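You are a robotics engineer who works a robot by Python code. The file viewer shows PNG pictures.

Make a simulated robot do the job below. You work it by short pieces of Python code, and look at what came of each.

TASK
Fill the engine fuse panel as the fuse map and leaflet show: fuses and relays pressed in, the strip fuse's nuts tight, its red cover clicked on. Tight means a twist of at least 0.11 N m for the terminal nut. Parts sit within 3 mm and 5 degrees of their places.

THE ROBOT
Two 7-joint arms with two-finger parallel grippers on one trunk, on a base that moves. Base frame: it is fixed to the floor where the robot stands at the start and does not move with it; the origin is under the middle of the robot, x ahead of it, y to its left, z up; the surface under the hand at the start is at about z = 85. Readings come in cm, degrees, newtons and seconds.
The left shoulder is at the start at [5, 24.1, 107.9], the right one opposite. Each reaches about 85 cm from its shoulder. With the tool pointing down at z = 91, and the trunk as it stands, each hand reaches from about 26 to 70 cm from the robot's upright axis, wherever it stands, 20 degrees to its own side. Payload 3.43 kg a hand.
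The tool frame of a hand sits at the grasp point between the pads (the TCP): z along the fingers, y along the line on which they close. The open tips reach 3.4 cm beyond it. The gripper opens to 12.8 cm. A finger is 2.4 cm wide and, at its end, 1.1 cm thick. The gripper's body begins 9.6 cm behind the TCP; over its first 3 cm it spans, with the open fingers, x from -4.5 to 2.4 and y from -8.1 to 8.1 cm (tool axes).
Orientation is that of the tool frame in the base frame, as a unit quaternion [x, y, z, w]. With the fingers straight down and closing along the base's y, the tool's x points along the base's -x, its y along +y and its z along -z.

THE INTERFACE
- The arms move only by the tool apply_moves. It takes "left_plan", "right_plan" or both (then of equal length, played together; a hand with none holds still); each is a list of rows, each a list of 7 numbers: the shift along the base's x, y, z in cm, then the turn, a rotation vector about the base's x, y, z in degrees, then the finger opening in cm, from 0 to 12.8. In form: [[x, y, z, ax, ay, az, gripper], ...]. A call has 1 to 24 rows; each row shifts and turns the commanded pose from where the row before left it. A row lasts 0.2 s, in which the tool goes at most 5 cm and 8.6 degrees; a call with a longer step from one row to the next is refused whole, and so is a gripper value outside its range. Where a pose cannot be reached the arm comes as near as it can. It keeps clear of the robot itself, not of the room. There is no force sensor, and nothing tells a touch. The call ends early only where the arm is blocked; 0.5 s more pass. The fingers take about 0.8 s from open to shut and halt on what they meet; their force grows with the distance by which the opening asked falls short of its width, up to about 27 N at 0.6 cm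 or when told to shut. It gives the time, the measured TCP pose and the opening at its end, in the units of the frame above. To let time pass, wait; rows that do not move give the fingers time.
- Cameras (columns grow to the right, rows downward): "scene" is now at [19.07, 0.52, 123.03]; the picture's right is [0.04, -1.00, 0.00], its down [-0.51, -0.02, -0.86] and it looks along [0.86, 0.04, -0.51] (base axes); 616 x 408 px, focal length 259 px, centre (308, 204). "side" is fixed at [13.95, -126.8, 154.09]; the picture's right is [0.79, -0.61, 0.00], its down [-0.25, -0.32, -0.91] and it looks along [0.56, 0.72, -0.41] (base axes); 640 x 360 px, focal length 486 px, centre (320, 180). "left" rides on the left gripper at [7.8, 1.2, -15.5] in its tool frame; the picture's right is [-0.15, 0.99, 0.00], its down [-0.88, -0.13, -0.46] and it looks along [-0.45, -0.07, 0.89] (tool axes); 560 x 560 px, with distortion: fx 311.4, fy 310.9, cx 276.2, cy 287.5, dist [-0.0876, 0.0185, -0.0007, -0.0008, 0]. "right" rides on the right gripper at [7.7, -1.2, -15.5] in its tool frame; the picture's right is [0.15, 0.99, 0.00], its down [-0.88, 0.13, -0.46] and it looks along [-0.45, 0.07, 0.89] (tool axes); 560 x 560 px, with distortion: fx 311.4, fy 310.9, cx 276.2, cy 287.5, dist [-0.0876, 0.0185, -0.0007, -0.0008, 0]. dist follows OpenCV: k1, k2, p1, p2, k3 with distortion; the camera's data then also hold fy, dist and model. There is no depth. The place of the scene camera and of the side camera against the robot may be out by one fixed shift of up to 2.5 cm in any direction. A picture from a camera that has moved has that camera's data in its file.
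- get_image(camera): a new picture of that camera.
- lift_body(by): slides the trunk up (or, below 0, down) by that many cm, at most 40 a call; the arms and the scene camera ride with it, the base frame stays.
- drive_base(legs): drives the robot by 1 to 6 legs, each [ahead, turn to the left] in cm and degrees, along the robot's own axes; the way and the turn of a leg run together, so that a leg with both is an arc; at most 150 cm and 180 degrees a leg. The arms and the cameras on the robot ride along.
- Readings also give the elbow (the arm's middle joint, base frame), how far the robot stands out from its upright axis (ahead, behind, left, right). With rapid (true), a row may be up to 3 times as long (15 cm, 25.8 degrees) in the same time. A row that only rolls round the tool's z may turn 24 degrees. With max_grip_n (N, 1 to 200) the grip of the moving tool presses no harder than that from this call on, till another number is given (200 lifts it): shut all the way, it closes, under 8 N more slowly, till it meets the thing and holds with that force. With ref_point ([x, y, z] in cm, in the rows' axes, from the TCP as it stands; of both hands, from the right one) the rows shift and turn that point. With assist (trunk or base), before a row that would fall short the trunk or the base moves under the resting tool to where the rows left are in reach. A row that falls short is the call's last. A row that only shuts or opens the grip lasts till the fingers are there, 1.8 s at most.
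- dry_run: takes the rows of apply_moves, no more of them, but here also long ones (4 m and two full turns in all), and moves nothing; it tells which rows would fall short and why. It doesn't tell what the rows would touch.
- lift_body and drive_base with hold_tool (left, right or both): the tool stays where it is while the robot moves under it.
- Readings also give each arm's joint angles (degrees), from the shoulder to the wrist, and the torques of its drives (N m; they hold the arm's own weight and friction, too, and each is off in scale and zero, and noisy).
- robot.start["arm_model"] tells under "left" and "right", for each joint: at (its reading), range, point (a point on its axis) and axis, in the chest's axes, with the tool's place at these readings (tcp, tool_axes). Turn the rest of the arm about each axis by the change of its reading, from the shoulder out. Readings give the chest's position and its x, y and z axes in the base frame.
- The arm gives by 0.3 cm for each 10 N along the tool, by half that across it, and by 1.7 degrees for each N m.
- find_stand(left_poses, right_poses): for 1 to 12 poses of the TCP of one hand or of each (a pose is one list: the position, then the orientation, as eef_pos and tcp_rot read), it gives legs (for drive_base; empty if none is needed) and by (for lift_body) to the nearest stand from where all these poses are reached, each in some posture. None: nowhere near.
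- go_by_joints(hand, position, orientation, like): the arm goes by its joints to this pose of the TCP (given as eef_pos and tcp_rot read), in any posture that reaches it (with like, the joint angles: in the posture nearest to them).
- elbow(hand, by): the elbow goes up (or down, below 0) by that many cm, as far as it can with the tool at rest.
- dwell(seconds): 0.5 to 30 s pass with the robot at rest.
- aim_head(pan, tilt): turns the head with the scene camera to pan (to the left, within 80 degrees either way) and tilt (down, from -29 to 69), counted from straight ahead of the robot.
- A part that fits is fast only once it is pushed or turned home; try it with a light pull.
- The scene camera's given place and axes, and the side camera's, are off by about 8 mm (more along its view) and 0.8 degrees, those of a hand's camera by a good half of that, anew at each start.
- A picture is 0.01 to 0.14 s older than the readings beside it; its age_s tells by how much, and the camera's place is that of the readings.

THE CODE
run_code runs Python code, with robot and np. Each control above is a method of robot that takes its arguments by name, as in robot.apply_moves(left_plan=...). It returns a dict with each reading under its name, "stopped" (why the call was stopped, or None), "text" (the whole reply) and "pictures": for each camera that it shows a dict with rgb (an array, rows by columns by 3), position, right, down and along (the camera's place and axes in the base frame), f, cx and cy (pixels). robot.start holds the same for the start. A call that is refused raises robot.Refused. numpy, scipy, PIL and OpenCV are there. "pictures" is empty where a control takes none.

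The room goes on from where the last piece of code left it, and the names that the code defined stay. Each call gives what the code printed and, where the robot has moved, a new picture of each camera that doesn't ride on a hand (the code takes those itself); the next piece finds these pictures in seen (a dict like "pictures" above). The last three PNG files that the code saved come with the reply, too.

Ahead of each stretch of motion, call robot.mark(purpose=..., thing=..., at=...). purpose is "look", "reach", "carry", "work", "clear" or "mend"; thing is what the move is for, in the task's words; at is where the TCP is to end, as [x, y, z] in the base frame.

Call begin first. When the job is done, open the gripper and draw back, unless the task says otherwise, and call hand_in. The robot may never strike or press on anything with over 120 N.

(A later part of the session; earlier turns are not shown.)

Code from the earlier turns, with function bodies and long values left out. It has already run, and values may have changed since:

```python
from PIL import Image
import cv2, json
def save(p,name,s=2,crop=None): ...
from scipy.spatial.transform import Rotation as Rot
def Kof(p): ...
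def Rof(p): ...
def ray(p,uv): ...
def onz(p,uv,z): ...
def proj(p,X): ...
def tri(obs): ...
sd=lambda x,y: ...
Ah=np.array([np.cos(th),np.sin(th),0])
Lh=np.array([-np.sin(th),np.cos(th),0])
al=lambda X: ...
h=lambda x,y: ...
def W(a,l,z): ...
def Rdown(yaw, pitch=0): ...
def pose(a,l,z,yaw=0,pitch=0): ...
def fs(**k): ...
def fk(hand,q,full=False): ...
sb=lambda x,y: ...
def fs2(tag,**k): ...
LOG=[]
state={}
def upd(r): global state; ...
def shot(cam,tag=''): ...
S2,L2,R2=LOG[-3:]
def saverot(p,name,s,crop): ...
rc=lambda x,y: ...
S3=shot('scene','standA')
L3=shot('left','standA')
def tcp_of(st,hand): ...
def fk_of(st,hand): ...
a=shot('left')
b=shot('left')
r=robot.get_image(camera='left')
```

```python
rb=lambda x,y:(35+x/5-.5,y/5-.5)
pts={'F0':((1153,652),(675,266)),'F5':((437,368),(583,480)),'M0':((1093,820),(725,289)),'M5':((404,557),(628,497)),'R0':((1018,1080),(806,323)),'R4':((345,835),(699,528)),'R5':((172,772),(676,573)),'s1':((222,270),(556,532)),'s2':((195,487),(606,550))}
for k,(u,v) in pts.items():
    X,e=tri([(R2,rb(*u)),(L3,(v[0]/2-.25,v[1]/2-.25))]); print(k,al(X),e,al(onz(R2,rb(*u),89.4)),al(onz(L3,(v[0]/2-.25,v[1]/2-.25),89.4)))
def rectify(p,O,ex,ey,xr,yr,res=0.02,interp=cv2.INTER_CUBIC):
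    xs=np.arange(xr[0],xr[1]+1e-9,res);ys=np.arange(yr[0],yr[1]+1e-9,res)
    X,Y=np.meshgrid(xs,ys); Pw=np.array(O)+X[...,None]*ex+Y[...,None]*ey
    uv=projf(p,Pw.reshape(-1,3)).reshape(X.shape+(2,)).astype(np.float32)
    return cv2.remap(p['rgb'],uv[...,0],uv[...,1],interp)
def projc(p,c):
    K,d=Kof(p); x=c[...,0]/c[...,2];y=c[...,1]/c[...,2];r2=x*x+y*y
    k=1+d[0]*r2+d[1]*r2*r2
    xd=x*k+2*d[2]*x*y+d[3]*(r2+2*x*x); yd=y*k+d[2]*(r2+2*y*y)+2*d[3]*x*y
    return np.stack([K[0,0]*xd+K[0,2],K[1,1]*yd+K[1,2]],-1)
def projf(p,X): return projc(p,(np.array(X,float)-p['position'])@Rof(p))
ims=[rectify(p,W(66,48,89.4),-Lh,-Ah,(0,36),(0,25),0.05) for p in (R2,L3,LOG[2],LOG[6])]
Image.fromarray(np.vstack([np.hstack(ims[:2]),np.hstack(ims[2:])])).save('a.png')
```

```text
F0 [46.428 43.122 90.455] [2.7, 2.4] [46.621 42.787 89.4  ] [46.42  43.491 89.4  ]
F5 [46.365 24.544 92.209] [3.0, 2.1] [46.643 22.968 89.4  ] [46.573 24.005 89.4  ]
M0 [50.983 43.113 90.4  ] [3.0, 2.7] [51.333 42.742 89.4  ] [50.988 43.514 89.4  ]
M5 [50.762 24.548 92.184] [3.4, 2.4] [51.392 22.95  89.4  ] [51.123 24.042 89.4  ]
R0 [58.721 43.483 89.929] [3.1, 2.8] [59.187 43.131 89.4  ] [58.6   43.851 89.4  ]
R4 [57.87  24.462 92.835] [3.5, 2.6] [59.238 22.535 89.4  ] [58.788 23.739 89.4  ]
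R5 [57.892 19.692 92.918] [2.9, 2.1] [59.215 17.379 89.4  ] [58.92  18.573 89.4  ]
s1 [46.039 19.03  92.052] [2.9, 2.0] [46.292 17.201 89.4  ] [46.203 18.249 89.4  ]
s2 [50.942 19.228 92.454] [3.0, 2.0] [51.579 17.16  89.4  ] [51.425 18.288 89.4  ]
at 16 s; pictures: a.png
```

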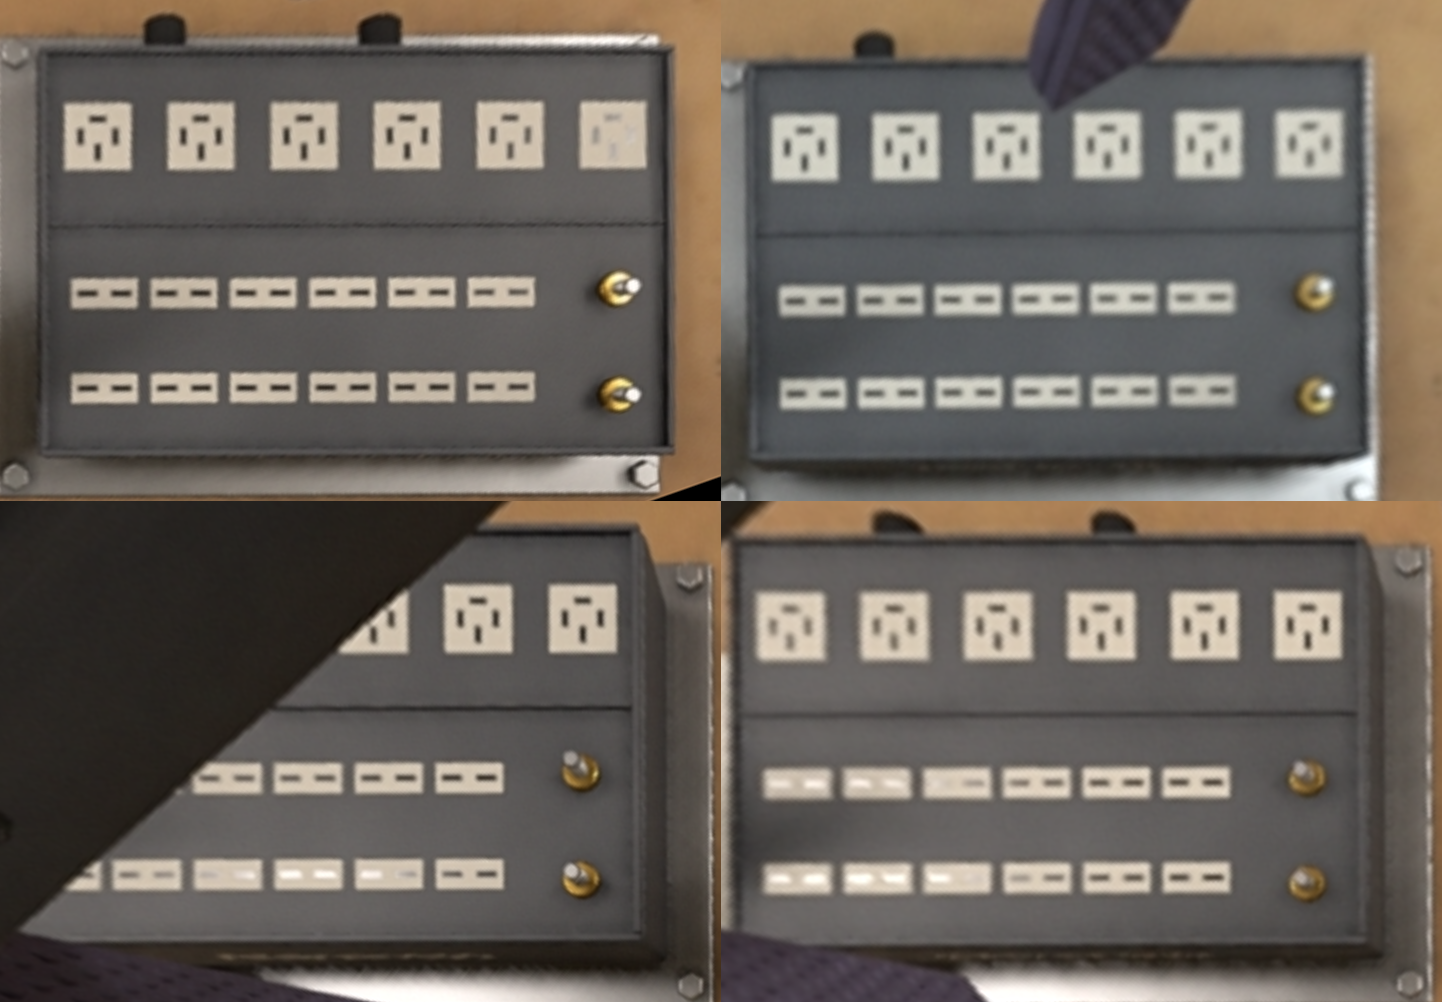

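```python
from scipy.optimize import least_squares
from scipy import ndimage as ndi
NOM={'left':(np.array([7.77,1.17,-15.57]),Rot.from_euler('xyz',[-27.13,0,98.4],degrees=True).as_matrix()),
     'right':(np.array([7.8,-1.13,-15.55]),Rot.from_euler('xyz',[-27.15,0,81.6],degrees=True).as_matrix())}
def toolpose(p):
    hand=p['cam']; t1,R1=tcp_of(p['st'],hand); t2,R2_=fk_of(p['st'],hand)
    Rc=Rot.from_matrix(Rof(p)).as_matrix(); R3_=Rc@NOM[hand][1].T; t3=np.array(p['position'])-R3_@NOM[hand][0]
    w=[0.45,0.2,0.35]
    return w[0]*t1+w[1]*t2+w[2]*t3,Rot.from_matrix([R1,R2_,R3_]).mean(w).as_matrix()
HE={'left':np.zeros(6),'right':np.zeros(6)}
PAN=np.array([*W(46.5,43.0,89.4),-41.6, 3.9,4.7, 5.1,12.4,0.35])  # origin(F0) xyz, yaw, fuse pitch, row gap, relay pitch, relay a, relay l
def rv(v): return Rot.from_rotvec(v,degrees=True).as_matrix()
def camof(p,he=None,d=None):
    if 'tp' not in p: p['tp']=toolpose(p)
    t,R=p['tp']; he=HE[p['cam']] if he is None else he
    d=p.get('d',np.zeros(6)) if d is None else d
    t=t+d[:3]; R=rv(d[3:])@R
    q={k:p[k] for k in('f','fy','cx','cy','dist','rgb')}
    q['position']=t+R@(NOM[p['cam']][0]+he[:3]); Rc=R@rv(he[3:])@NOM[p['cam']][1]
    q['right'],q['down'],q['along']=Rc.T; q['t']=t;q['R']=R
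    return q
def panaxes(pan=None):
    pan=PAN if pan is None else pan; t=np.radians(pan[3])
    return pan[:3],np.array([np.cos(t),np.sin(t),0]),np.array([-np.sin(t),np.cos(t),0])
def sock(k,pan=None):
    pan=PAN if pan is None else pan; O,a,l=panaxes(pan); i=int(k[1])
    if k[0]=='F': return O-l*pan[4]*i
    if k[0]=='M': return O-l*pan[4]*i+a*pan[5]
    return O+a*pan[7]+l*(pan[8]-pan[6]*i)
SK=[r+str(i) for r in 'FMR' for i in range(6)]
SZ={'F':(3.3,1.45),'M':(3.3,1.45),'R':(3.3,3.3)}
def edgefit(g,res,c,sz,win=0.22):
    # g rectified gray, c centre px (x,y); returns centre, size, quality
    out=[];qs=[]
    for ax in(0,1):
        G=g if ax==0 else g.T; cx_,cy_=(c if ax==0 else c[::-1]); hw=sz[ax]/2/res; hh=sz[1-ax]/2/res
        es=[]
        for sgn in(-1,1):
            ee=[]
            for f0,f1 in((-.8,-.27),(-.27,.27),(.27,.8)):
                prof=G[int(round(cy_+f0*hh)):int(round(cy_+f1*hh))].mean(0); dp=-sgn*np.gradient(prof)
                i0=int(round(cx_+sgn*hw-win/res));i1=int(round(cx_+sgn*hw+win/res))+1
                if i0<0 or i1>len(dp): return None
                s=dp[i0:i1]; m=s.max()
                if m<=0: return None
                w=np.clip(s-0.45*m,0,None); ee.append((w*np.arange(i0,i1)).sum()/w.sum()); qs.append(np.clip(s,0,None).sum())
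            es.append(np.mean(ee)); 
            if np.ptp(ee)*res>0.09: return None
        out.append(((es[0]+es[1])/2,(es[1]-es[0])*res))
    return np.array([out[0][0],out[1][0]]),np.array([out[0][1],out[1][1]]),min(qs)
def detect(p,keys=None,search=1.3,verbose=False):
    q=camof(p); O,a,l=panaxes(); obs={}; res=0.025
    for k in keys or SK:
        X=sock(k); c=(X-q['position'])@Rof(q)
        if c[2]<3 or np.hypot(c[0],c[1])/c[2]>1.3: continue
        sz=SZ[k[0]]
        cs=projf(q,[X+sx*l*(sz[0]/2+.1)+sy*a*(sz[1]/2+.1) for sx in(-1,1) for sy in(-1,1)])
        if cs.min()<2 or cs.max()>557: continue
        mx,my=sz[0]/2+search+.4,sz[1]/2+search+.4
        im=rectify(q,X,-l,-a,(-mx,mx),(-my,my),res); g=im.astype(np.float32).min(2)
        T=np.zeros((int(round((sz[1]+.6)/res))+1,int(round((sz[0]+.6)/res))+1),np.float32); b=int(round(.3/res)); T[b:-b,b:-b]=1
        ker=np.ones((int(.5/res)|1,int(.5/res)|1),np.uint8)
        gc=cv2.morphologyEx(g,cv2.MORPH_CLOSE,ker)
        M=cv2.matchTemplate(gc,T,cv2.TM_CCOEFF_NORMED); _,mv,_,ml=cv2.minMaxLoc(M)
        if mv<0.7: continue
        c=np.array([ml[0]+(T.shape[1]-1)/2,ml[1]+(T.shape[0]-1)/2])
        e=edgefit(g,res,c,sz)
        if e is None: continue
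        c,s,ql=e
        if np.abs(s-sz).max()>0.2 or ql<35: continue
        Xo=X-l*(-mx+c[0]*res)-a*(-my+c[1]*res)
        obs[k]=projf(q,Xo)
        if verbose: print(k,s,round(float(mv),2),round(float(ql)))
    p['obs']=obs; return obs
def BA(ims,fitgeo=True,verbose=True,sp=0.045,sr=0.07):
    global PAN
    n=len(ims); x0=np.concatenate([HE['left'],HE['right'],PAN]+[p.get('d',np.zeros(6)) for p in ims]); P0=PAN.copy()
    def f(x):
        r=[x[0:3]/.3,x[3:6]/.35,x[6:9]/.3,x[9:12]/.35]; pan=x[12:21]
        r.append((pan[4:]-P0[4:])/(1 if fitgeo else 1e-4))
        for i,p in enumerate(ims):
            d=x[21+6*i:27+6*i]; q=camof(p,x[0:6] if p['cam']=='left' else x[6:12],d)
            r+= [d[:3]/sp,d[3:]/sr]
            ks=list(p['obs'])
            if ks: r.append(((projf(q,[sock(k,pan) for k in ks])-np.array([p['obs'][k] for k in ks]))/0.15).ravel())
        return np.concatenate(r)
    s=least_squares(f,x0,loss='soft_l1',f_scale=2.0); x=s.x
    HE['left']=x[:6].copy();HE['right']=x[6:12].copy();PAN=x[12:21].copy()
    sd_=np.sqrt(np.diag(np.linalg.inv(s.jac.T@s.jac)))
    for i,p in enumerate(ims):
        p['d']=x[21+6*i:27+6*i].copy(); q=camof(p); ks=list(p['obs'])
        if verbose and ks: print(p['id'],p['cam'],p['tag'],len(ks),'rms %.2f'%np.sqrt(np.mean((projf(q,[sock(k) for k in ks])-np.array([p['obs'][k] for k in ks]))**2)),p['d'])
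    print('HE L',HE['left'],'sd',sd_[:6]);print('HE R',HE['right'],'sd',sd_[6:12]);print('PAN',al(PAN[:3]),PAN[3:],'sd',sd_[12:21])
hand_ims=[p for p in LOG[:14] if p['cam'] in('left','right')]
detect(R2,verbose=True)
for p in hand_ims: print(p['id'],list(detect(p)))
```

```text
F0 [3.315 1.471] 0.94 99
F1 [3.323 1.463] 0.95 99
F2 [3.329 1.463] 0.96 97
F3 [3.32  1.464] 0.96 93
F4 [3.305 1.457] 0.96 88
F5 [3.329 1.461] 0.96 88
M0 [3.316 1.474] 0.95 91
M1 [3.321 1.469] 0.95 89
M2 [3.319 1.469] 0.95 94
M3 [3.319 1.469] 0.95 97
M4 [3.329 1.466] 0.95 96
M5 [3.314 1.463] 0.96 92
R0 [3.336 3.335] 0.95 102
R1 [3.308 3.332] 0.95 96
R2 [3.325 3.328] 0.96 93
R3 [3.301 3.327] 0.96 93
R4 [3.305 3.321] 0.96 90
R5 [3.296 3.317] 0.95 85
1 ['F1', 'F2']
2 ['F1', 'F2', 'F3', 'F4', 'F5', 'M3', 'M4', 'M5', 'R4', 'R5']
5 ['F0', 'F1', 'F2', 'M0', 'M1', 'M2', 'R0', 'R1', 'R2']
6 ['F0', 'F1', 'F2', 'F3', 'F4', 'F5', 'M0', 'M1', 'M2', 'M3', 'M4', 'M5', 'R0', 'R1', 'R2', 'R3', 'R4', 'R5']
8 ['F0', 'F1', 'F2', 'F3', 'M0', 'M1', 'M2', 'M3', 'R1', 'R2', 'R3']
9 ['F0', 'F1', 'F2', 'F3', 'F4', 'F5', 'M0', 'M1', 'M2', 'M3', 'M4', 'M5', 'R0', 'R1', 'R2', 'R3', 'R4', 'R5']
12 ['F0', 'F1', 'F2', 'F3', 'F4', 'F5', 'M0', 'M1', 'M2', 'M3', 'M4', 'M5', 'R0', 'R1', 'R2', 'R3', 'R4', 'R5']
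13 ['F2', 'F3', 'F4', 'F5', 'M2', 'M3', 'M4', 'M5', 'R3', 'R4', 'R5']
at 16 s; pictures: none, as the robot has not moved
```

```python
BA(hand_ims)
for p in hand_ims: detect(p,search=0.4)
BA(hand_ims)
```

```text
1 left start 2 rms 0.04 [ 0.012  0.     0.012 -0.007 -0.027  0.007]
2 right start 10 rms 0.02 [-0.012 -0.015  0.01  -0.003 -0.     0.004]
5 left lifted 9 rms 0.03 [ 0.015  0.021 -0.005  0.051 -0.019  0.019]
6 right lifted 18 rms 0.02 [-0.028 -0.013 -0.011 -0.023  0.042 -0.002]
8 left facing 11 rms 0.04 [-0.007  0.008 -0.     0.014  0.006 -0.027]
9 right facing 18 rms 0.03 [ 0.016 -0.002 -0.001  0.    -0.007  0.004]
12 left standA 18 rms 0.03 [-0.024  0.028 -0.     0.03   0.035 -0.005]
13 right standA 11 rms 0.03 [ 0.028 -0.027 -0.005 -0.037 -0.007 -0.006]
HE L [ 0.214 -0.173 -0.372 -0.221 -0.284  0.167] sd [0.107 0.086 0.273 0.08  0.104 0.081]
HE R [ 0.148  0.629  0.369  0.049  0.101 -0.08 ] sd [0.068 0.059 0.273 0.06  0.074 0.079]
PAN [46.297 43.322 90.33 ] [-41.301   3.857   4.609   5.009  12.22    0.298] sd [0.046 0.046 0.278 0.074 0.005 0.008 0.006 0.016 0.012]
1 left start 2 rms 0.04 [ 0.012 -0.001  0.012 -0.008 -0.027  0.005]
2 right start 10 rms 0.03 [-0.012 -0.012  0.01  -0.007  0.001  0.005]
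5 left lifted 9 rms 0.03 [ 0.016  0.02  -0.005  0.05  -0.018  0.021]
6 right lifted 18 rms 0.02 [-0.028 -0.013 -0.011 -0.022  0.04  -0.002]
8 left facing 11 rms 0.04 [-0.007  0.008 -0.     0.013  0.006 -0.029]
9 right facing 18 rms 0.03 [ 0.016 -0.002 -0.003 -0.    -0.008  0.003]
12 left standA 18 rms 0.03 [-0.022  0.028  0.     0.03   0.032 -0.003]
13 right standA 10 rms 0.04 [ 0.025 -0.027 -0.003 -0.035 -0.01  -0.005]
HE L [ 0.207 -0.176 -0.37  -0.221 -0.28   0.168] sd [0.107 0.086 0.272 0.08  0.104 0.081]
HE R [ 0.14   0.624  0.367  0.044  0.11  -0.081] sd [0.069 0.06  0.272 0.06  0.075 0.079]
PAN [46.299 43.321 90.331] [-41.302   3.857   4.608   5.008  12.219   0.298] sd [0.047 0.046 0.277 0.074 0.005 0.008 0.006 0.016 0.012]
at 16 s; pictures: none, as the robot has not moved
```

```python
def toolcam(hand,p):
    q={k:p[k] for k in('f','fy','cx','cy','dist','rgb')}; he=HE[hand]
    q['position']=NOM[hand][0]+he[:3]; q['right'],q['down'],q['along']=(rv(he[3:])@NOM[hand][1]).T
    return q
def crop(p,box,s,pts=None,lines=None,gain=1,grid=0):
    x0,y0,x1,y1=[int(v) for v in box]
    M=np.array([[s,0,(0.5-x0)*s-.5],[0,s,(0.5-y0)*s-.5]],float)
    im=cv2.warpAffine(p['rgb'],M,(int((x1-x0)*s),int((y1-y0)*s)),flags=cv2.INTER_CUBIC)
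    if gain!=1: im=(255*(im/255.)**(1/gain)).astype(np.uint8)
    tf=lambda uv:(np.array(uv)+.5-[x0,y0])*s-.5
    for ln in lines or []:
        cv2.polylines(im,[np.round(tf(ln)*16).astype(np.int32)],False,(0,255,0),1,cv2.LINE_AA,4)
    for uv in (pts if pts is not None else []):
        cv2.drawMarker(im,tuple(np.round(tf(uv)).astype(int)),(255,0,0),cv2.MARKER_CROSS,9,1)
    return im
def show(ims,name='a.png',cols=None):
    cols=cols or len(ims); H=max(i.shape[0] for i in ims);Wd=max(i.shape[1] for i in ims)
    rows=(len(ims)+cols-1)//cols; out=np.zeros((rows*H,cols*Wd,3),np.uint8)
    for k,i in enumerate(ims): out[k//cols*H:k//cols*H+i.shape[0],k%cols*Wd:k%cols*Wd+i.shape[1]]=i
    Image.fromarray(out).save(name)
ims=[]
for hand,p in (('left',LOG[1]),('right',LOG[2])):
    q=toolcam(hand,p); w=p['st'][hand+'_width']/2
    for sg in(-1,1):
        c=projf(q,[0,sg*w,3.4]); ln=projf(q,[[1.2,sg*w,0],[1.2,sg*w,3.4],[-1.2,sg*w,3.4],[-1.2,sg*w,0]])
        box=(int(c[0])-35,int(c[1])-30,int(c[0])+35,int(c[1])+40); print(box)
        ims.append(crop(p,box,8,lines=[ln],gain=1.5))
show(ims,cols=2)
```

```text
(150, 244, 220, 314)
(338, 218, 408, 288)
(132, 222, 202, 292)
(326, 249, 396, 319)
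at 16 s; pictures: a.png
```

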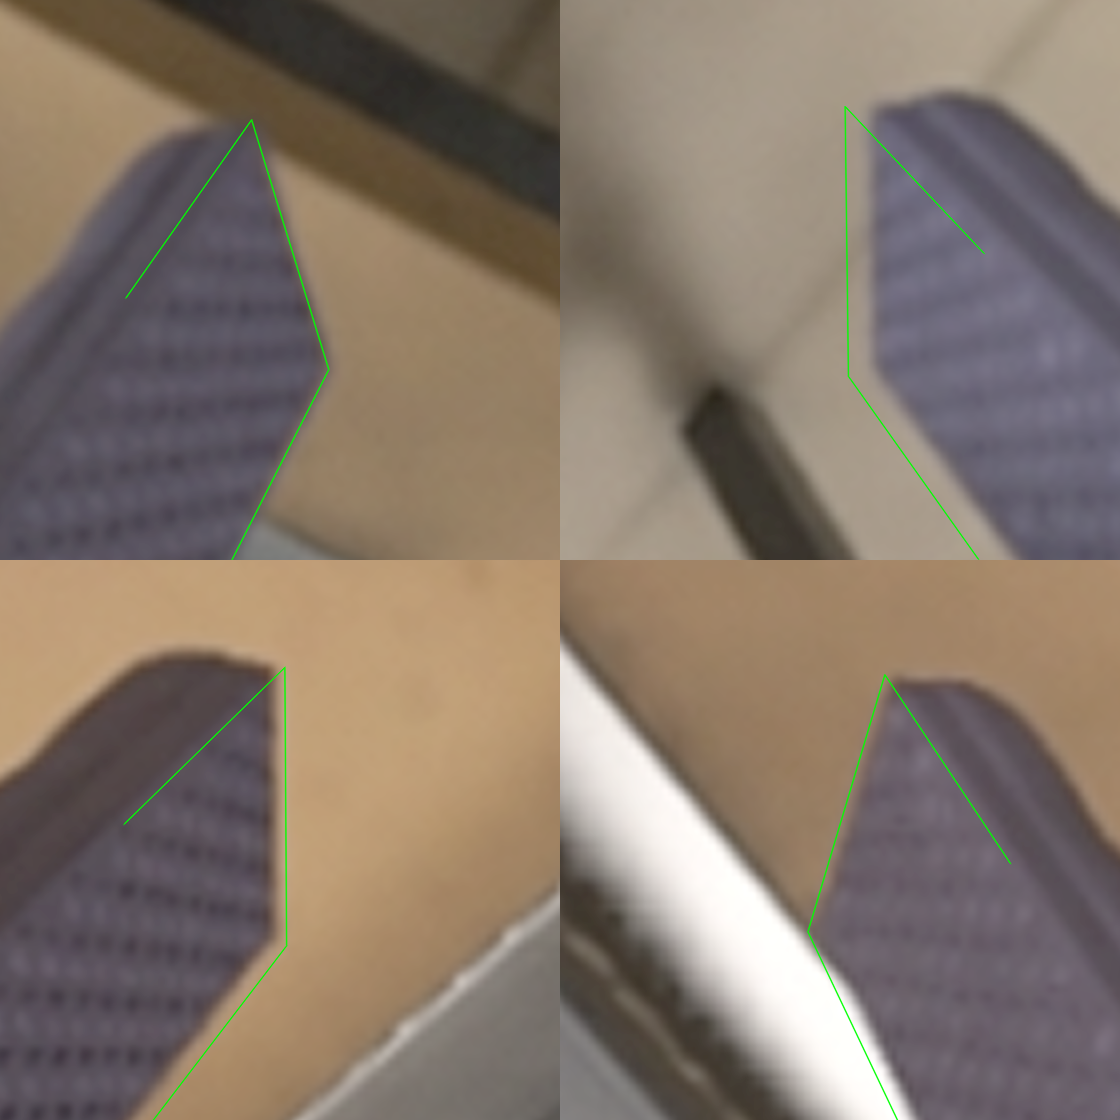

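```python
uncrop=lambda box,s,u:(np.array(u,float)+.5)/s-.5+np.array(box[:2])
FING=[]
for hand,p,sg,box,u1,u2 in [('left',LOG[1],-1,(150,244),(249,117),(331,367)),('left',LOG[1],1,(338,218),(313,106),(313,366)),('right',LOG[2],-1,(132,222),(275,108),(276,374)),('right',LOG[2],1,(326,249),(331,117),(252,374))]:
    w=p['st'][hand+'_width']/2
    FING+= [(hand,p,np.array([1.18,sg*w,3.4]),uncrop(box,8,u1)),(hand,p,np.array([-1.18,sg*w,3.4]),uncrop(box,8,u2))]
def BA(ims,fitgeo=True,verbose=True,sp=0.045,sr=0.07):
    global PAN
    n=len(ims); x0=np.concatenate([HE['left'],HE['right'],PAN]+[p.get('d',np.zeros(6)) for p in ims]); P0=PAN.copy()
    def f(x):
        r=[x[0:3]/.3,x[3:6]/.35,x[6:9]/.3,x[9:12]/.35]; pan=x[12:21]
        r.append((pan[4:]-P0[4:])/(1 if fitgeo else 1e-4))
        for hand,p,X,uv in FING:
            he=x[0:6] if hand=='left' else x[6:12]
            c=(X-NOM[hand][0]-he[:3])@(rv(he[3:])@NOM[hand][1]); r.append((projc(p,c)-uv)/0.7)
        SS={k:sock(k,pan) for k in SK}
        for i,p in enumerate(ims):
            d=x[21+6*i:27+6*i]; q=camof(p,x[0:6] if p['cam']=='left' else x[6:12],d)
            r+= [d[:3]/sp,d[3:]/sr]
            ks=list(p['obs'])
            if ks: r.append(((projf(q,[SS[k] for k in ks])-np.array([p['obs'][k] for k in ks]))/0.08).ravel())
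        return np.concatenate(r)
    s=least_squares(f,x0,loss='soft_l1',f_scale=2.0); x=s.x
    HE['left']=x[:6].copy();HE['right']=x[6:12].copy();PAN=x[12:21].copy()
    sd_=np.sqrt(np.diag(np.linalg.inv(s.jac.T@s.jac)))
    for i,p in enumerate(ims):
        p['d']=x[21+6*i:27+6*i].copy(); q=camof(p); ks=list(p['obs'])
        if verbose and ks: print(p['id'],p['cam'],p['tag'],len(ks),'rms %.2f'%np.sqrt(np.mean((projf(q,[sock(k) for k in ks])-np.array([p['obs'][k] for k in ks]))**2)),p['d'])
    print('HE L',HE['left'],'sd',sd_[:6]);print('HE R',HE['right'],'sd',sd_[6:12]);print('PAN',al(PAN[:3]),PAN[3:],'sd',sd_[12:21])
BA(hand_ims)
for hand,p,X,uv in FING: print(hand,X,projf(toolcam(hand,p),X)-uv)
cR2,cL2,cL3=camof(R2),camof(L2),camof(L3)
la=lambda x,y:(170+x/10-.5,310+y/10-.5)
for n,obs in dict(strip2=[(cR2,rc(683,440)),(cL2,la(400,131)),(cL3,(527,76.6))],nut1=[(cR2,rc(875,500)),(cL2,la(574,141)),(cL3,(544.3,47.3))],nut2=[(cR2,rc(1110,882)),(cL2,la(997,429))],cover=[(cR2,rc(775,1000)),(cL2,la(718,616))],pink2=[(cR2,rc(445,650)),(cL2,la(208,371))],black2=[(cR2,rc(519,912)),(cL2,la(411,586))],brown1=[(cR2,rc(1208,806)),(cL2,la(973,347))],
   leafTR=[(cR2,(305.3,275.2)),(cL2,(69.8,311.8)),(cL3,(494.5,96))],leafBR=[(cR2,(330.2,110.2)),(cL2,(132.8,166.8)),(cL3,(318.5,72))],mapBL=[(cR2,(263.3,299.3)),(cL3,(487.3,144))]).items():
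    X,e=tri(obs);print(n,al(X),e)
```

```text
1 left start 2 rms 0.04 [ 0.014  0.007  0.018  0.    -0.04   0.011]
2 right start 10 rms 0.02 [-0.031 -0.03   0.028  0.005 -0.009 -0.001]
5 left lifted 9 rms 0.02 [ 0.009  0.029 -0.007  0.053 -0.028  0.015]
6 right lifted 18 rms 0.02 [-0.047 -0.022 -0.011 -0.022  0.027 -0.014]
8 left facing 11 rms 0.04 [-0.023  0.027  0.019 -0.011  0.043 -0.051]
9 right facing 18 rms 0.03 [-0.018 -0.023 -0.023  0.005  0.029 -0.012]
12 left standA 18 rms 0.03 [ 0.028  0.05  -0.007  0.032 -0.016  0.013]
13 right standA 10 rms 0.03 [ 0.085 -0.034 -0.016 -0.039 -0.014  0.01 ]
HE L [ 0.121 -0.3   -0.18  -0.282 -0.267  0.172] sd [0.039 0.038 0.056 0.059 0.062 0.065]
HE R [ 0.074  0.641  0.531  0.056  0.132 -0.09 ] sd [0.034 0.029 0.052 0.047 0.053 0.065]
PAN [46.314 43.294 90.223] [-41.303   3.851   4.601   5.001  12.2     0.298] sd [0.036 0.032 0.067 0.058 0.004 0.006 0.005 0.013 0.007]
left [ 1.18  -6.405  3.4  ] [0.697 0.353]
left [-1.18  -6.405  3.4  ] [0.017 0.13 ]
left [1.18  6.405 3.4  ] [-1.142 -0.288]
left [-1.18   6.405  3.4  ] [-0.842  0.726]
right [ 1.18 -6.39  3.4 ] [0.103 0.036]
right [-1.18 -6.39  3.4 ] [0.236 1.304]
right [1.18 6.39 3.4 ] [-0.221  0.085]
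right [-1.18  6.39  3.4 ] [ 0.085 -0.17 ]
strip2 [73.131 64.427 85.649] [0.2, 0.1, 0.5]
nut1 [72.518 68.495 86.54 ] [0.2, 0.3, 0.6]
nut2 [80.039 78.474 86.438] [0.2, 0.2]
cover [85.081 72.114 87.761] [0.1, 0.1]
pink2 [77.578 60.641 89.14 ] [0.2, 0.2]
black2 [83.696 65.002 88.96 ] [0.1, 0.1]
brown1 [75.672 77.678 88.97 ] [0.2, 0.1]
leafTR [ 55.503  51.165 111.139] [0.6, 0.4, 0.0]
leafBR [40.433 50.866 85.297] [0.0, 0.0, 0.1]
mapBL [70.366 51.9   90.241] [0.6, 0.6]
at 16 s; pictures: none, as the robot has not moved
```

```python
def chest():
    return np.array(state['chest position']),np.array(state['chest axes']).T
def arm_pts(hand,q):
    c,C=chest(); P_,R,pts,axs=fk(hand,q,True)
    return c+C@P_,C@R,c+pts@C.T,axs@C.T
def swivel_of(pts):
    s,e,w=pts[1],pts[3],pts[5]; u=(w-s)/np.linalg.norm(w-s); up=np.array([0,0,1.]); up=up-u*(up@u); up/=np.linalg.norm(up); lf=np.cross(up,u)
    return np.degrees(np.arctan2((e-s)@lf,(e-s)@up))   # 0 = elbow up, +90 = elbow to the left
def ik(hand,Pt,Rt,sw,q0=None):
    q0=np.array(state[hand+'_joint angles'] if q0 is None else q0,float)
    def f(q):
        P_,R,pts,_=arm_pts(hand,q)
        return np.concatenate([P_-Pt,Rot.from_matrix(R@Rt.T).as_rotvec()*30,[((swivel_of(pts)-sw+180)%360-180)*0.2]])
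    s=least_squares(f,q0); return s.x,np.abs(s.fun).max()
def card_pts(a0,l0,l1):
    o=[]
    for l in np.linspace(l0,l1,30):
        for t in np.linspace(0,1,21): o.append(W(a0+15.1*t,l,85.2+25.9*t))
    for l in (l0+4.5,l1-4.5):
        for t in np.linspace(0,1,15): o.append(W(a0+12+6.5*t,l,105.8-20.6*t))
    return np.array(o)
CARDS={'leaf':card_pts(40.4,51,93.5),'map':card_pts(73.3,8.3,51)}
def segd(Pp,a,b):
    t=np.clip((Pp-a)@(b-a)/((b-a)@(b-a)),0,1); return np.linalg.norm(Pp-a-t[:,None]*(b-a),axis=1).min()
def boxd(Pp,t,R,lo,hi):
    c=(Pp-t)@R; return np.linalg.norm(np.maximum(np.maximum(np.array(lo)-c,c-np.array(hi)),0),axis=1).min()
def hand_clear(t,R,w=5,hand='left'):
    Pp=np.vstack(list(CARDS.values())); sy=1 if hand=='left' else -1
    return min(boxd(Pp,t,R,(-1.5,-w/2-2.5,-9.6),(1.5,w/2+2.5,3.4)),boxd(Pp,t,R,(-4.5,-8.3,-17),(3.5,8.3,-9.6)),boxd(Pp,t,R,(3,sy*1.2-3.5,-21),(11.5,sy*1.2+3.5,-13.5)),segd(Pp,t-R[:,2]*15,t-R[:,2]*24)-5.5)
def arm_clear(pts):
    Pp=np.vstack(list(CARDS.values()))
    return min(segd(Pp,pts[1],pts[3])-6,segd(Pp,pts[3],pts[5])-5,np.linalg.norm(Pp-pts[3],axis=1).min()-7.5)
def RT(yaw,pitch=0): return Rdown(yaw-41.6,pitch).as_matrix()
np.set_printoptions(precision=2)
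print('now',swivel_of(arm_pts('left',state['left_joint angles'])[2]),al(arm_pts('left',state['left_joint angles'])[2][1]))
for n,Pt,yaw in [('strip',W(71,63,88.8),33),('strip hi',W(71,63,116),33),('cover',W(85,72,89),70),('nut2',W(80,78.5,89),0),('studs',W(48.6,18.7,94),0),('R0',W(58.5,43.6,95),0),('R5',W(58.5,18.6,95),0)]:
    print(n,'hand',round(hand_clear(Pt,RT(yaw)),1)); q=None
    for sw in (100,80,60,40,20,0,-30):
        q,e=ik('left',Pt,RT(yaw),sw,q); pts=arm_pts('left',q)[2]
        print('  ',sw,np.round(q),round(e,2),al(pts[3]),round(arm_clear(pts),1))
```

```text
now 88.74059885150643 [ 33.75  62.95 122.73]
strip hand 3.6
   100 [ 125.  120. -128.  109.   72.  -89.   87.] 0.0 [ 52.01  86.28 113.39] -3.3
   80 [  94.  112. -112.  109.   82.  -73.   91.] 0.0 [ 54.21  86.29 121.31] 2.8
   60 [ 49. 110. -82. 109.  93. -57.  92.] 0.0 [ 56.27  83.48 128.76] 7.4
   40 [ 10. 116. -58. 109. 107. -40.  88.] 0.0 [ 57.96  78.19 134.83] 9.1
   20 [-15. 126. -48. 109. 131. -26.  73.] 0.0 [ 59.07  71.08 138.79] 9.7
   0 [-33. 137. -47. 109. 180. -19.  33.] 0.0 [ 59.46  62.98 140.16] 9.8
   -30 [-55. 153. -52. 109. 243. -33. -17.] 0.0 [ 58.63  51.15 137.11] 9.5
strip hi hand 11.6
   100 [  68.  112.  -44.  104.  105. -112.   91.] 0.0 [ 54.65  85.34 127.88] 9.3
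   80 [ 46. 124. -38. 104. 115. -97.  85.] 0.0 [ 51.4   85.34 135.07] 16.0
   60 [ 31. 136. -39. 104. 127. -83.  77.] 0.0 [ 48.35  82.64 141.82] 18.3
   40 [ 18. 148. -43. 104. 142. -72.  66.] 0.0 [ 45.86  77.56 147.32] 18.7
   20 [  6. 158. -50. 104. 160. -64.  51.] 0.0 [ 44.24  70.73 150.91] 18.7
   0 [ -8. 167. -59. 104. 180. -61.  33.] 0.0 [ 43.69  62.96 152.16] 18.7
   -30 [-29. 176. -75. 104. 210. -68.   7.] 0.0 [ 44.96  51.61 149.39] 18.7
cover hand 9.4
   100 [ 138.  110. -134.   67.   76.  -86.   94.] 0.0 [ 56.83  82.23 114.96] -3.4
   80 [ 107.  103. -121.   67.   92.  -75.   95.] 0.0 [ 57.83  82.41 120.15] 1.9
   60 [ 53. 100. -85.  67. 109. -64.  93.] 0.0 [ 59.07  80.79 125.02] 6.9
   40 [  4. 104. -54.  67. 129. -55.  86.] 0.0 [ 60.43  77.59 128.99] 10.3
   20 [-23. 112. -45.  67. 153. -47.  75.] 0.0 [ 61.72  73.17 131.58] 11.7
   0 [-40. 119. -46.  67. 180. -45.  60.] 0.0 [ 62.8   68.08 132.48] 11.9
   -30 [-62. 130. -53.  67. 220. -51.  39.] 0.0 [ 63.73  60.52 130.48] 10.7
nut2 hand 13.0
   100 [ 120.  121. -116.   78.   75.  -87.   21.] 0.0 [ 51.3   87.24 114.53] -2.1
   80 [  97.  116. -111.   78.   90.  -75.   22.] 0.0 [ 52.48  87.63 120.55] 2.4
   60 [  68.  113. -101.   78.  106.  -62.   20.] 0.0 [ 54.27  86.01 126.2 ] 7.7
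   40 [ 35. 112. -86.  78. 125. -50.  14.] 0.0 [ 56.43  82.58 130.81] 11.2
   20 [  4. 114. -73.  78. 150. -42.   1.] 0.0 [ 58.72  77.73 133.82] 13.4
   0 [-22. 119. -66.  78. 180. -38. -19.] 0.0 [ 60.85  72.06 134.87] 13.5
   -30 [-53. 127. -63.  78. 223. -46. -45.] 0.0 [ 63.22  63.52 132.55] 11.9
studs hand 23.8
   100 [ 77.  31. -80.  87.  78. -92. 115.] 0.0 [ 59.53  46.69 116.72] 0.6
   80 [  92.   30. -103.   87.   93.  -79.  116.] 0.0 [ 59.76  45.99 123.47] 6.4
   60 [ 106.   25. -124.   87.  108.  -65.  114.] 0.0 [ 57.78  44.59 129.82] 11.3
   40 [ 117.   16. -143.   87.  126.  -52.  106.] 0.0 [ 53.82  42.66 134.99] 15.3
   20 [ 124.    4. -158.   87.  150.  -43.   92.] 0.0 [ 48.36  40.43 138.37] 17.8
   0 [ 127.   -9. -173.   87.  180.  -39.   71.] 0.0 [ 42.06  38.18 139.54] 18.7
   -30 [ 125.  -29. -196.   87.  223.  -47.   43.] 0.0 [ 32.7   35.34 136.93] 18.7
R0 hand 0.0
   100 [ 27.  76. -29. 125.  79. -96. 101.] 0.0 [ 62.26  73.32 116.04] 0.4
   80 [ 121.   80. -132.  125.   88.  -78.  103.] 0.0 [ 63.19  72.59 125.04] 4.7
   60 [ 149.   65. -169.  125.   97.  -60.  102.] 0.0 [ 62.16  69.46 133.49] 5.7
   40 [ 152.   47. -181.  125.  109.  -42.   97.] 0.0 [ 59.28  64.31 140.38] 6.0
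   20 [ 150.   30. -190.  125.  130.  -26.   82.] 0.0 [ 54.9   57.75 144.88] 6.0
   0 [ 145.   13. -198.  125.  180.  -18.   38.] 0.0 [ 49.56  50.59 146.44] 6.0
   -30 [ 134.  -11. -213.  125.  243.  -34.  -16.] 0.0 [ 41.16  40.58 142.97] 6.0
R5 hand 14.8
   100 [ 78.  35. -78.  75.  79. -92.  98.] 0.0 [ 60.82  48.56 117.7 ] 1.3
   80 [  93.   35. -102.   75.   95.  -80.   99.] 0.0 [ 61.05  48.14 123.54] 6.3
   60 [ 106.   30. -125.   75.  112.  -68.   96.] 0.0 [ 59.51  46.78 129.03] 10.5
   40 [ 115.   22. -146.   75.  131.  -58.   89.] 0.0 [ 56.4   44.62 133.5 ] 13.8
   20 [ 120.   11. -163.   75.  154.  -50.   77.] 0.0 [ 52.08  41.94 136.42] 16.3
   0 [ 122.   -1. -180.   75.  180.  -47.   61.] 0.0 [ 47.08  39.06 137.44] 17.9
   -30 [ 118.  -18. -204.   75.  218.  -54.   38.] 0.0 [ 39.63  35.1  135.19] 18.7
at 16 s; pictures: none, as the robot has not moved
```

```python
from scipy.spatial.transform import Slerp
CMD={}; GR={'left':12.8,'right':12.8}
def meas(hand,st=None):
    st=st or state; t1,R1=tcp_of(st,hand); t2,R2_=fk_of(st,hand)
    return .7*t1+.3*t2,Rot.from_matrix([R1,R2_]).mean([.7,.3]).as_matrix()
def resync(hand): CMD[hand]=meas(hand)
def plan(hand,wps,v=4.2,w=7.5,blend=4.0,ease=True,start=None):
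    """wps: list of (pos,R,grip[,v]); returns list of (pos,R,grip) per row"""
    p0,R0=start[:2] if start else CMD[hand]; g0=start[2] if start else GR[hand]
    N=[(np.array(p0,float),R0,g0,v)]
    for wp in wps:
        p=N[-1][0] if wp[0] is None else np.array(wp[0],float); R=N[-1][1] if wp[1] is None else wp[1]; g=N[-1][2] if wp[2] is None else wp[2]
        N.append((p,R,g,wp[3] if len(wp)>3 else v))
    # dense polyline with rounded corners
    Ps=[];Rs=[];Gs=[];Vs=[]
    def at(i,t):
        a,b=N[i],N[i+1]; dr=Rot.from_matrix(b[1]@a[1].T).as_rotvec()
        return a[0]+(b[0]-a[0])*t,Rot.from_rotvec(dr*t).as_matrix()@a[1],a[2]+(b[2]-a[2])*t
    Ls=[np.linalg.norm(N[i+1][0]-N[i][0]) for i in range(len(N)-1)]
    for i in range(len(N)-1):
        for t in np.linspace(0,1,101)[(0 if i==0 else 1):]:
            p,R,g=at(i,t); s=t*Ls[i]
            for j,sd0 in((i,s),(i+1,Ls[i]-s)):
                if 0<j<len(N)-1 and min(Ls[j-1],Ls[j])>1e-6:
                    b=min(blend,.45*Ls[j-1],.45*Ls[j])
                    if sd0<b:
                        A=N[j][0]+(N[j-1][0]-N[j][0])*b/Ls[j-1];B=N[j][0]+(N[j+1][0]-N[j][0])*b/Ls[j]
                        u=.5+(sd0 if j==i else -sd0)/(2*b); p=(1-u)**2*A+2*u*(1-u)*N[j][0]+u*u*B
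            Ps.append(p);Rs.append(R);Gs.append(g);Vs.append(N[i+1][3])
    Ps=np.array(Ps);RR=Rot.from_matrix(np.array(Rs));Gs=np.array(Gs)
    dp=np.linalg.norm(np.diff(Ps,axis=0),axis=1);dr=np.degrees((RR[1:]*RR[:-1].inv()).magnitude())
    dt=np.maximum.reduce([dp/np.array(Vs[1:]),dr/w,np.abs(np.diff(Gs))/3.0,np.full(len(dp),1e-6)]); T=np.concatenate([[0],np.cumsum(dt)])
    if ease and T[-1]>1.5:
        n=int(np.ceil(T[-1]+1)); wt=np.ones(n); wt[0]=wt[-1]=.5
    else: n=max(1,int(np.ceil(T[-1]-1e-3))); wt=np.ones(n)
    ts=np.clip(np.cumsum(wt)/wt.sum()*T[-1],0,T[-1]); sl=Slerp(T,RR)
    return [(np.array([np.interp(t,T,Ps[:,k]) for k in range(3)]),sl(t).as_matrix(),float(np.interp(t,T,Gs))) for t in ts]
def rows_of(hand,seq,start=None):
    p,R=start or CMD[hand]; rows=[]
    for P_,R_2,g in seq:
        rows.append([*map(float,P_-p),*map(float,Rot.from_matrix(R_2@R.T).as_rotvec(degrees=True)),float(np.clip(g,0,12.8))]); p,R=P_,R_2
    return rows
def yawof(R): return (np.degrees(np.arctan2(-R[1,0],-R[0,0]))+41.6+180)%360-180
def rep(hand):
    t,R=meas(hand); c=CMD[hand]
    print(f"t={state['clock']} {hand} at",al(t),'yaw %.1f'%yawof(R),'err',al(t-c[0]),al(Rot.from_matrix(R@c[1].T).as_rotvec(degrees=True)),'w',state[hand+'_width'],'q',np.round(state[hand+'_joint angles']),'elb',np.round(al(np.array(state[hand+'_elbow'])),1),'stop',state['stopped'])
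def run(hand,seq,quiet=False,**kw):
    for i in range(0,len(seq),24):
        part=seq[i:i+24]
        r=upd(robot.apply_moves(**{hand+'_plan':rows_of(hand,part)},**kw))
        CMD[hand]=(part[-1][0].copy(),part[-1][1].copy()); GR[hand]=part[-1][2]
        if r['stopped']: print('STOPPED',r['text']); rep(hand); return False
    if not quiet: rep(hand)
    return True
def go(hand,wps,v=4.2,w=7.5,blend=4.0,ease=True,quiet=False,**kw): return run(hand,plan(hand,wps,v,w,blend,ease),quiet,**kw)
def dry(hand,wps,**k):
    seq=plan(hand,wps,**k); rows=rows_of(hand,seq)
    if len(rows)>24:
        seq=seq[1::2]+([seq[-1]] if len(seq)%2 else []); rows=rows_of(hand,seq)
    print(len(rows),'rows; hand clear',round(min(hand_clear(p,R,g,hand) for p,R,g in seq),1),robot.dry_run(**{hand+'_plan':rows})['text'])
def mark(purpose,thing,at): robot.mark(purpose=purpose,thing=thing,at=[float(round(v,2)) for v in at])
CMD['left']=(camof(L3)['t'],camof(L3)['R']); resync('right')
wps=[(W(71,62,116),RT(33),5)]
dry('left',wps)
mark('reach','strip fuse',W(71,63,88.8))
go('left',wps)
T1=shot('left','tray1'); save(T1,'left.png',2)
```

```text
14 rows; hand clear 6.7 left hand would fall short: row 8, 9, 10, 11, 12, 13, 14 (row 8: joint 1, 6 at its end (1 is at the shoulder); short by 1.2 cm and 2.0 degrees; another posture of the arm reaches the last pose; with assist the robot looks for a place from which the rows are in reach)
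t=17.7 left at [ 57.29  48.69 121.85] yaw -8.5 err [-13.71 -13.31   5.85] [ -0.05   0.27 -41.52] w 8.31 q [ 170.   75. -131.  116.  123. -115.   93.] elb [ 60.8  75.3 131.4] stop None
at 18 s; pictures: scene, side, left.png
```

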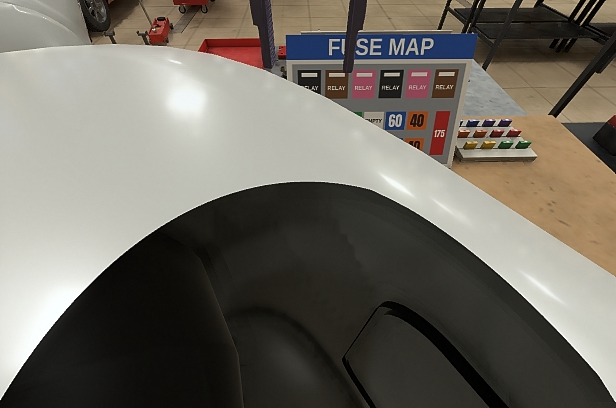

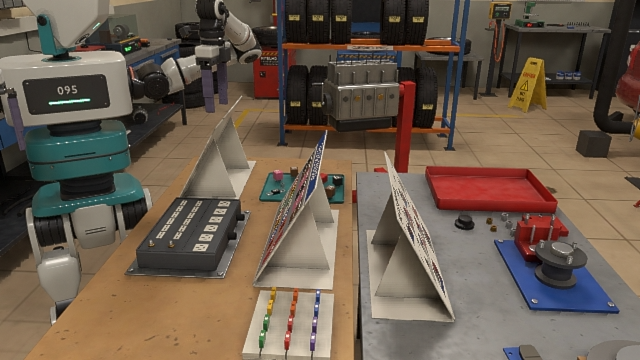

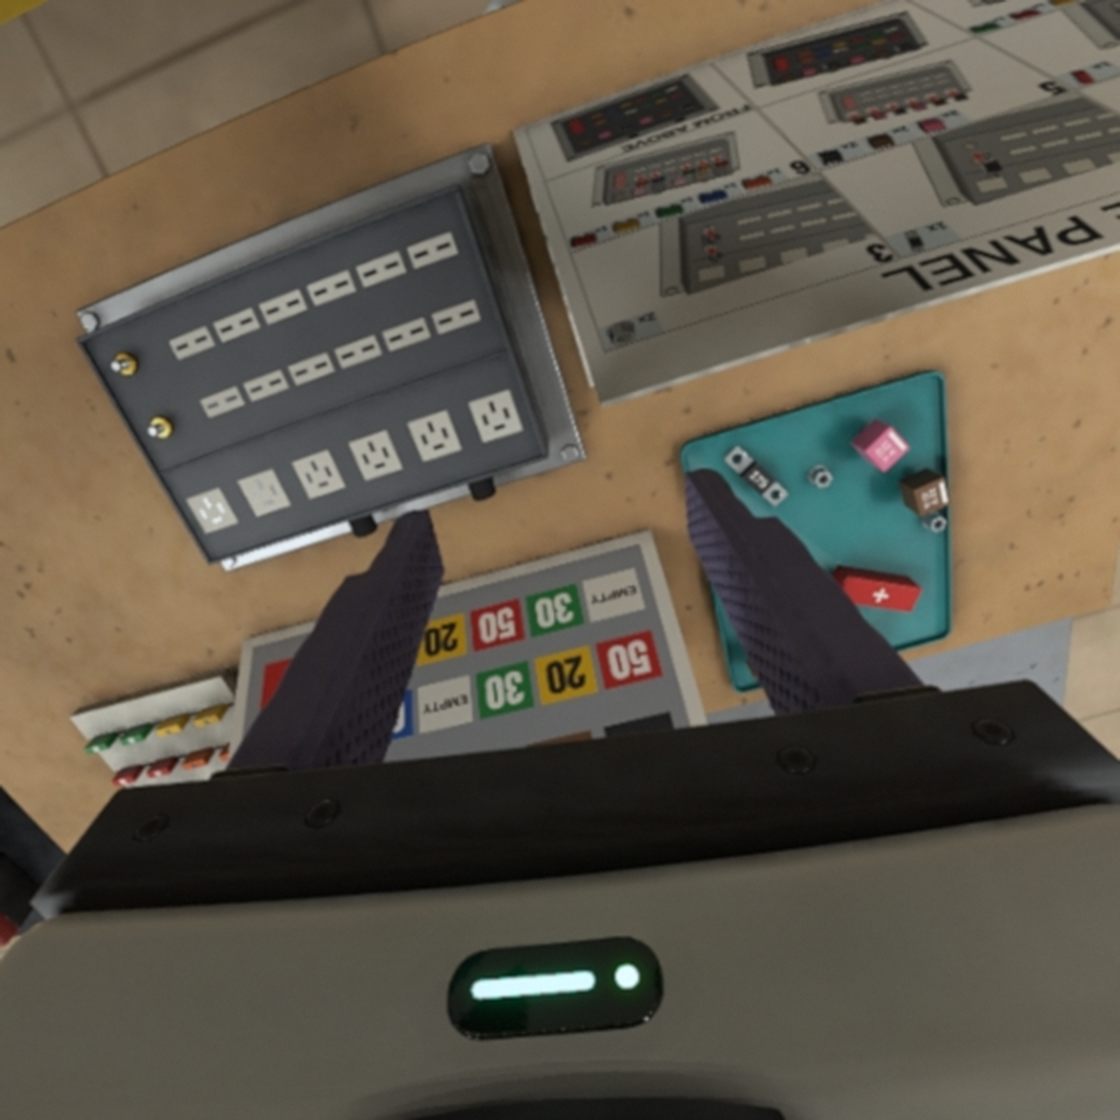

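```python
detect(T1,search=.5); hand_ims.append(T1); BA(hand_ims,verbose=False); print(T1['d'],len(T1['obs']))
CMD['left']=(camof(T1)['t'],camof(T1)['R']); GR['left']=8.3
print(swivel_of(arm_pts('left',state['left_joint angles'])[2]))
for wps in ([(W(66,49,110),RT(5),6),(W(70,61,106),RT(30),5)],[(W(70,61,106),RT(30),5)],[(W(68,46,108),RT(5),6),(W(70,61,104),RT(30),5)],[(W(68,50,108),RT(10),6)]):
    dry('left',wps)
for n,Pt,yaw in [('a',W(68,50,108),10),('b',W(70,61,106),30)]:
    q=None
    for sw in (110,100,90,80,70,60):
        q,e=ik('left',Pt,RT(yaw),sw,q); pts=arm_pts('left',q)[2]
        print(n,sw,np.round(q),round(e,2),al(pts[3]),round(arm_clear(pts),1))
```

```text
HE L [ 0.13 -0.3  -0.18 -0.3  -0.28  0.19] sd [0.04 0.04 0.05 0.05 0.06 0.06]
HE R [ 0.08  0.64  0.52  0.06  0.13 -0.08] sd [0.03 0.03 0.05 0.05 0.05 0.06]
PAN [46.33 43.3  90.22] [-41.32   3.85   4.6    5.    12.2    0.3 ] sd [0.03 0.03 0.06 0.05 0.   0.01 0.   0.01 0.01]
[-0.03  0.03 -0.03  0.05  0.   -0.04] 18
98.83385910241645
8 rows; hand clear 4.6 every row is in reach
7 rows; hand clear 4.7 left hand would fall short: row 1, 2, 3, 4, 5, 6, 7 (row 1: joint 1, 6 at its end (1 is at the shoulder); short by 1.6 cm and 3.0 degrees; another posture of the arm reaches the last pose; with assist the robot looks for a place from which the rows are in reach)
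9 rows; hand clear 4.9 every row is in reach
6 rows; hand clear 4.7 every row is in reach
a 110 [ 181.   98. -158.  112.   91. -114.   90.] 0.0 [ 61.48  76.64 119.29] 2.7
a 100 [  89.   93.  -71.  112.   97. -106.   90.] 0.0 [ 60.95  78.   123.23] 5.8
a 90 [ 30.  99. -19. 112. 102. -97.  88.] 0.0 [ 60.15  78.7  127.29] 9.1
a 80 [ 20. 107. -15. 112. 107. -89.  86.] 0.0 [ 59.08  78.71 131.36] 12.0
a 70 [ 14. 115. -15. 112. 113. -81.  84.] 0.0 [ 57.79  78.03 135.3 ] 14.3
a 60 [  9. 123. -17. 112. 119. -74.  80.] 0.0 [ 56.31  76.69 138.99] 16.1
b 110 [ 118.  111.  -96.  113.   89. -113.   93.] 0.0 [ 55.48  84.67 118.07] -0.5
b 100 [  95.  111.  -80.  113.   94. -104.   92.] 0.0 [ 54.76  85.8  122.1 ] 3.5
b 90 [ 74. 114. -67. 113.  99. -96.  91.] 0.0 [ 53.98  86.21 126.26] 7.7
b 80 [ 58. 118. -57. 113. 105. -87.  90.] 0.0 [ 53.16  85.89 130.41] 12.0
b 70 [ 44. 122. -51. 113. 110. -79.  87.] 0.0 [ 52.32  84.83 134.44] 15.4
b 60 [ 33. 128. -48. 113. 116. -72.  84.] 0.0 [ 51.5   83.07 138.22] 17.0
at 18 s; pictures: scene, side
```

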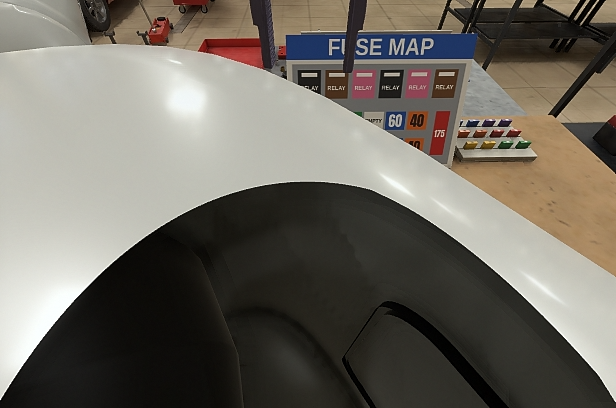

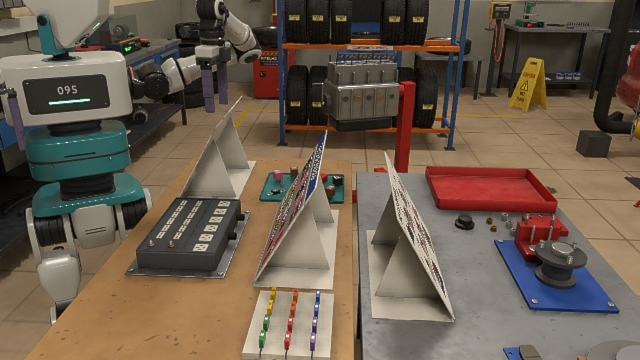

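```python
def simj(hand,q0,q1,w=5,n=11,verbose=True):
    out=[]
    for t in np.linspace(0,1,n):
        q=np.array(q0)*(1-t)+np.array(q1)*t; P_,R,pts,_=arm_pts(hand,q)
        out.append((hand_clear(P_,R,w,hand),arm_clear(pts),P_[2]))
        if verbose: print(round(t,1),al(P_),'tilt %.0f yaw %.0f'%(np.degrees(np.arccos(-R[2,2])),yawof(R)),'elb',al(pts[3]),'clear %.1f %.1f'%out[-1][:2])
    return np.min(out,0)
cT1=camof(T1)
for n,obs in dict(strip1=[(cR2,rc(648,235)),(cT1,(368.6,229.3))],strip2=[(cR2,rc(683,440)),(cL2,la(400,131)),(cL3,(527,76.6)),(cT1,(387.4,247))]).items():
    X,e=tri(obs);print(n,al(X),e)
qb,e=ik('left',W(71.5,63.3,102),RT(34),72,[66,116,-62,113,102,-91,90]);print(qb,e)
simj('left',state['left_joint angles'],qb)
```

```text
strip1 [69.44 62.01 84.45] [0.1, 0.1]
strip2 [73.16 64.44 85.63] [0.3, 0.2, 0.4, 0.3]
[ 53.3  119.71 -64.   111.19 103.91 -77.62  87.91] 4.973799150320701e-14
0.0 [ 57.34  48.61 121.84] tilt 0 yaw -8 elb [ 60.94  75.07 131.63] clear 7.4 11.8
0.1 [ 57.59  46.91 118.69] tilt 6 yaw -8 elb [ 61.85  74.73 128.89] clear 4.2 10.0
0.2 [ 58.01  45.94 115.56] tilt 12 yaw -6 elb [ 62.13  75.16 126.24] clear 1.3 8.2
0.3 [ 58.71  45.71 112.5 ] tilt 17 yaw -2 elb [ 61.82  76.28 123.99] clear 1.5 6.6
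0.4 [ 59.76  46.27 109.56] tilt 20 yaw 3 elb [ 60.99  77.95 122.38] clear 2.8 5.1
0.5 [ 61.15  47.65 106.82] tilt 21 yaw 9 elb [ 59.76  79.95 121.62] clear 4.5 3.9
0.6 [ 62.85  49.85 104.43] tilt 21 yaw 15 elb [ 58.26  82.03 121.83] clear 5.2 3.6
0.7 [ 64.79  52.78 102.57] tilt 18 yaw 22 elb [ 56.65  83.93 123.03] clear 5.3 4.5
0.8 [ 66.91  56.23 101.45] tilt 14 yaw 28 elb [ 55.08  85.36 125.17] clear 6.1 6.6
0.9 [ 69.16  59.88 101.23] tilt 7 yaw 32 elb [ 53.7   86.09 128.09] clear 5.6 9.6
code23:7: RuntimeWarning: invalid value encountered in arccos
  if verbose: print(round(t,1),al(P_),'tilt %.0f yaw %.0f'%(np.degrees(np.arccos(-R[2,2])),yawof(R)),'elb',al(pts[3]),'clear %.1f %.1f'%out[-1][:2])
1.0 [ 71.5  63.3 102. ] tilt nan yaw 34 elb [ 52.61  85.91 131.56] clear 5.9 13.2
at 18 s; pictures: none, as the robot has not moved
```

```python
def go(hand,wps,v=4.2,w=7.5,blend=4.0,ease=True,quiet=False,check=True,**kw):
    seq=plan(hand,wps,v,w,blend,ease)
    if check:
        s2=seq
        while len(s2)>24: s2=s2[1::2]+([s2[-1]] if len(s2)%2 else [])
        t=robot.dry_run(**{hand+'_plan':rows_of(hand,s2)})['text']
        hc=min(hand_clear(p,R,g,hand) for p,R,g in seq)
        if 'every row is in reach' not in t or hc<0.8: raise RuntimeError(f'not run: {t}; hand clearance {hc:.1f}')
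    return run(hand,seq,quiet,**kw)
go('left',[(W(68,47,108.5),RT(8),5)])
T2=shot('left','tray2'); print(swivel_of(arm_pts('left',state['left_joint angles'])[2]))
```

```text
t=19.3 left at [ 67.8   47.03 108.32] yaw 7.6 err [-0.2   0.03 -0.18] [ 0.15 -0.32 -0.35] w 5.01 q [ 142.   86. -128.  109.   97. -103.   90.] elb [ 62.2  75.6 124.9] stop None
96.45035093891536
at 19 s; pictures: scene, side
```

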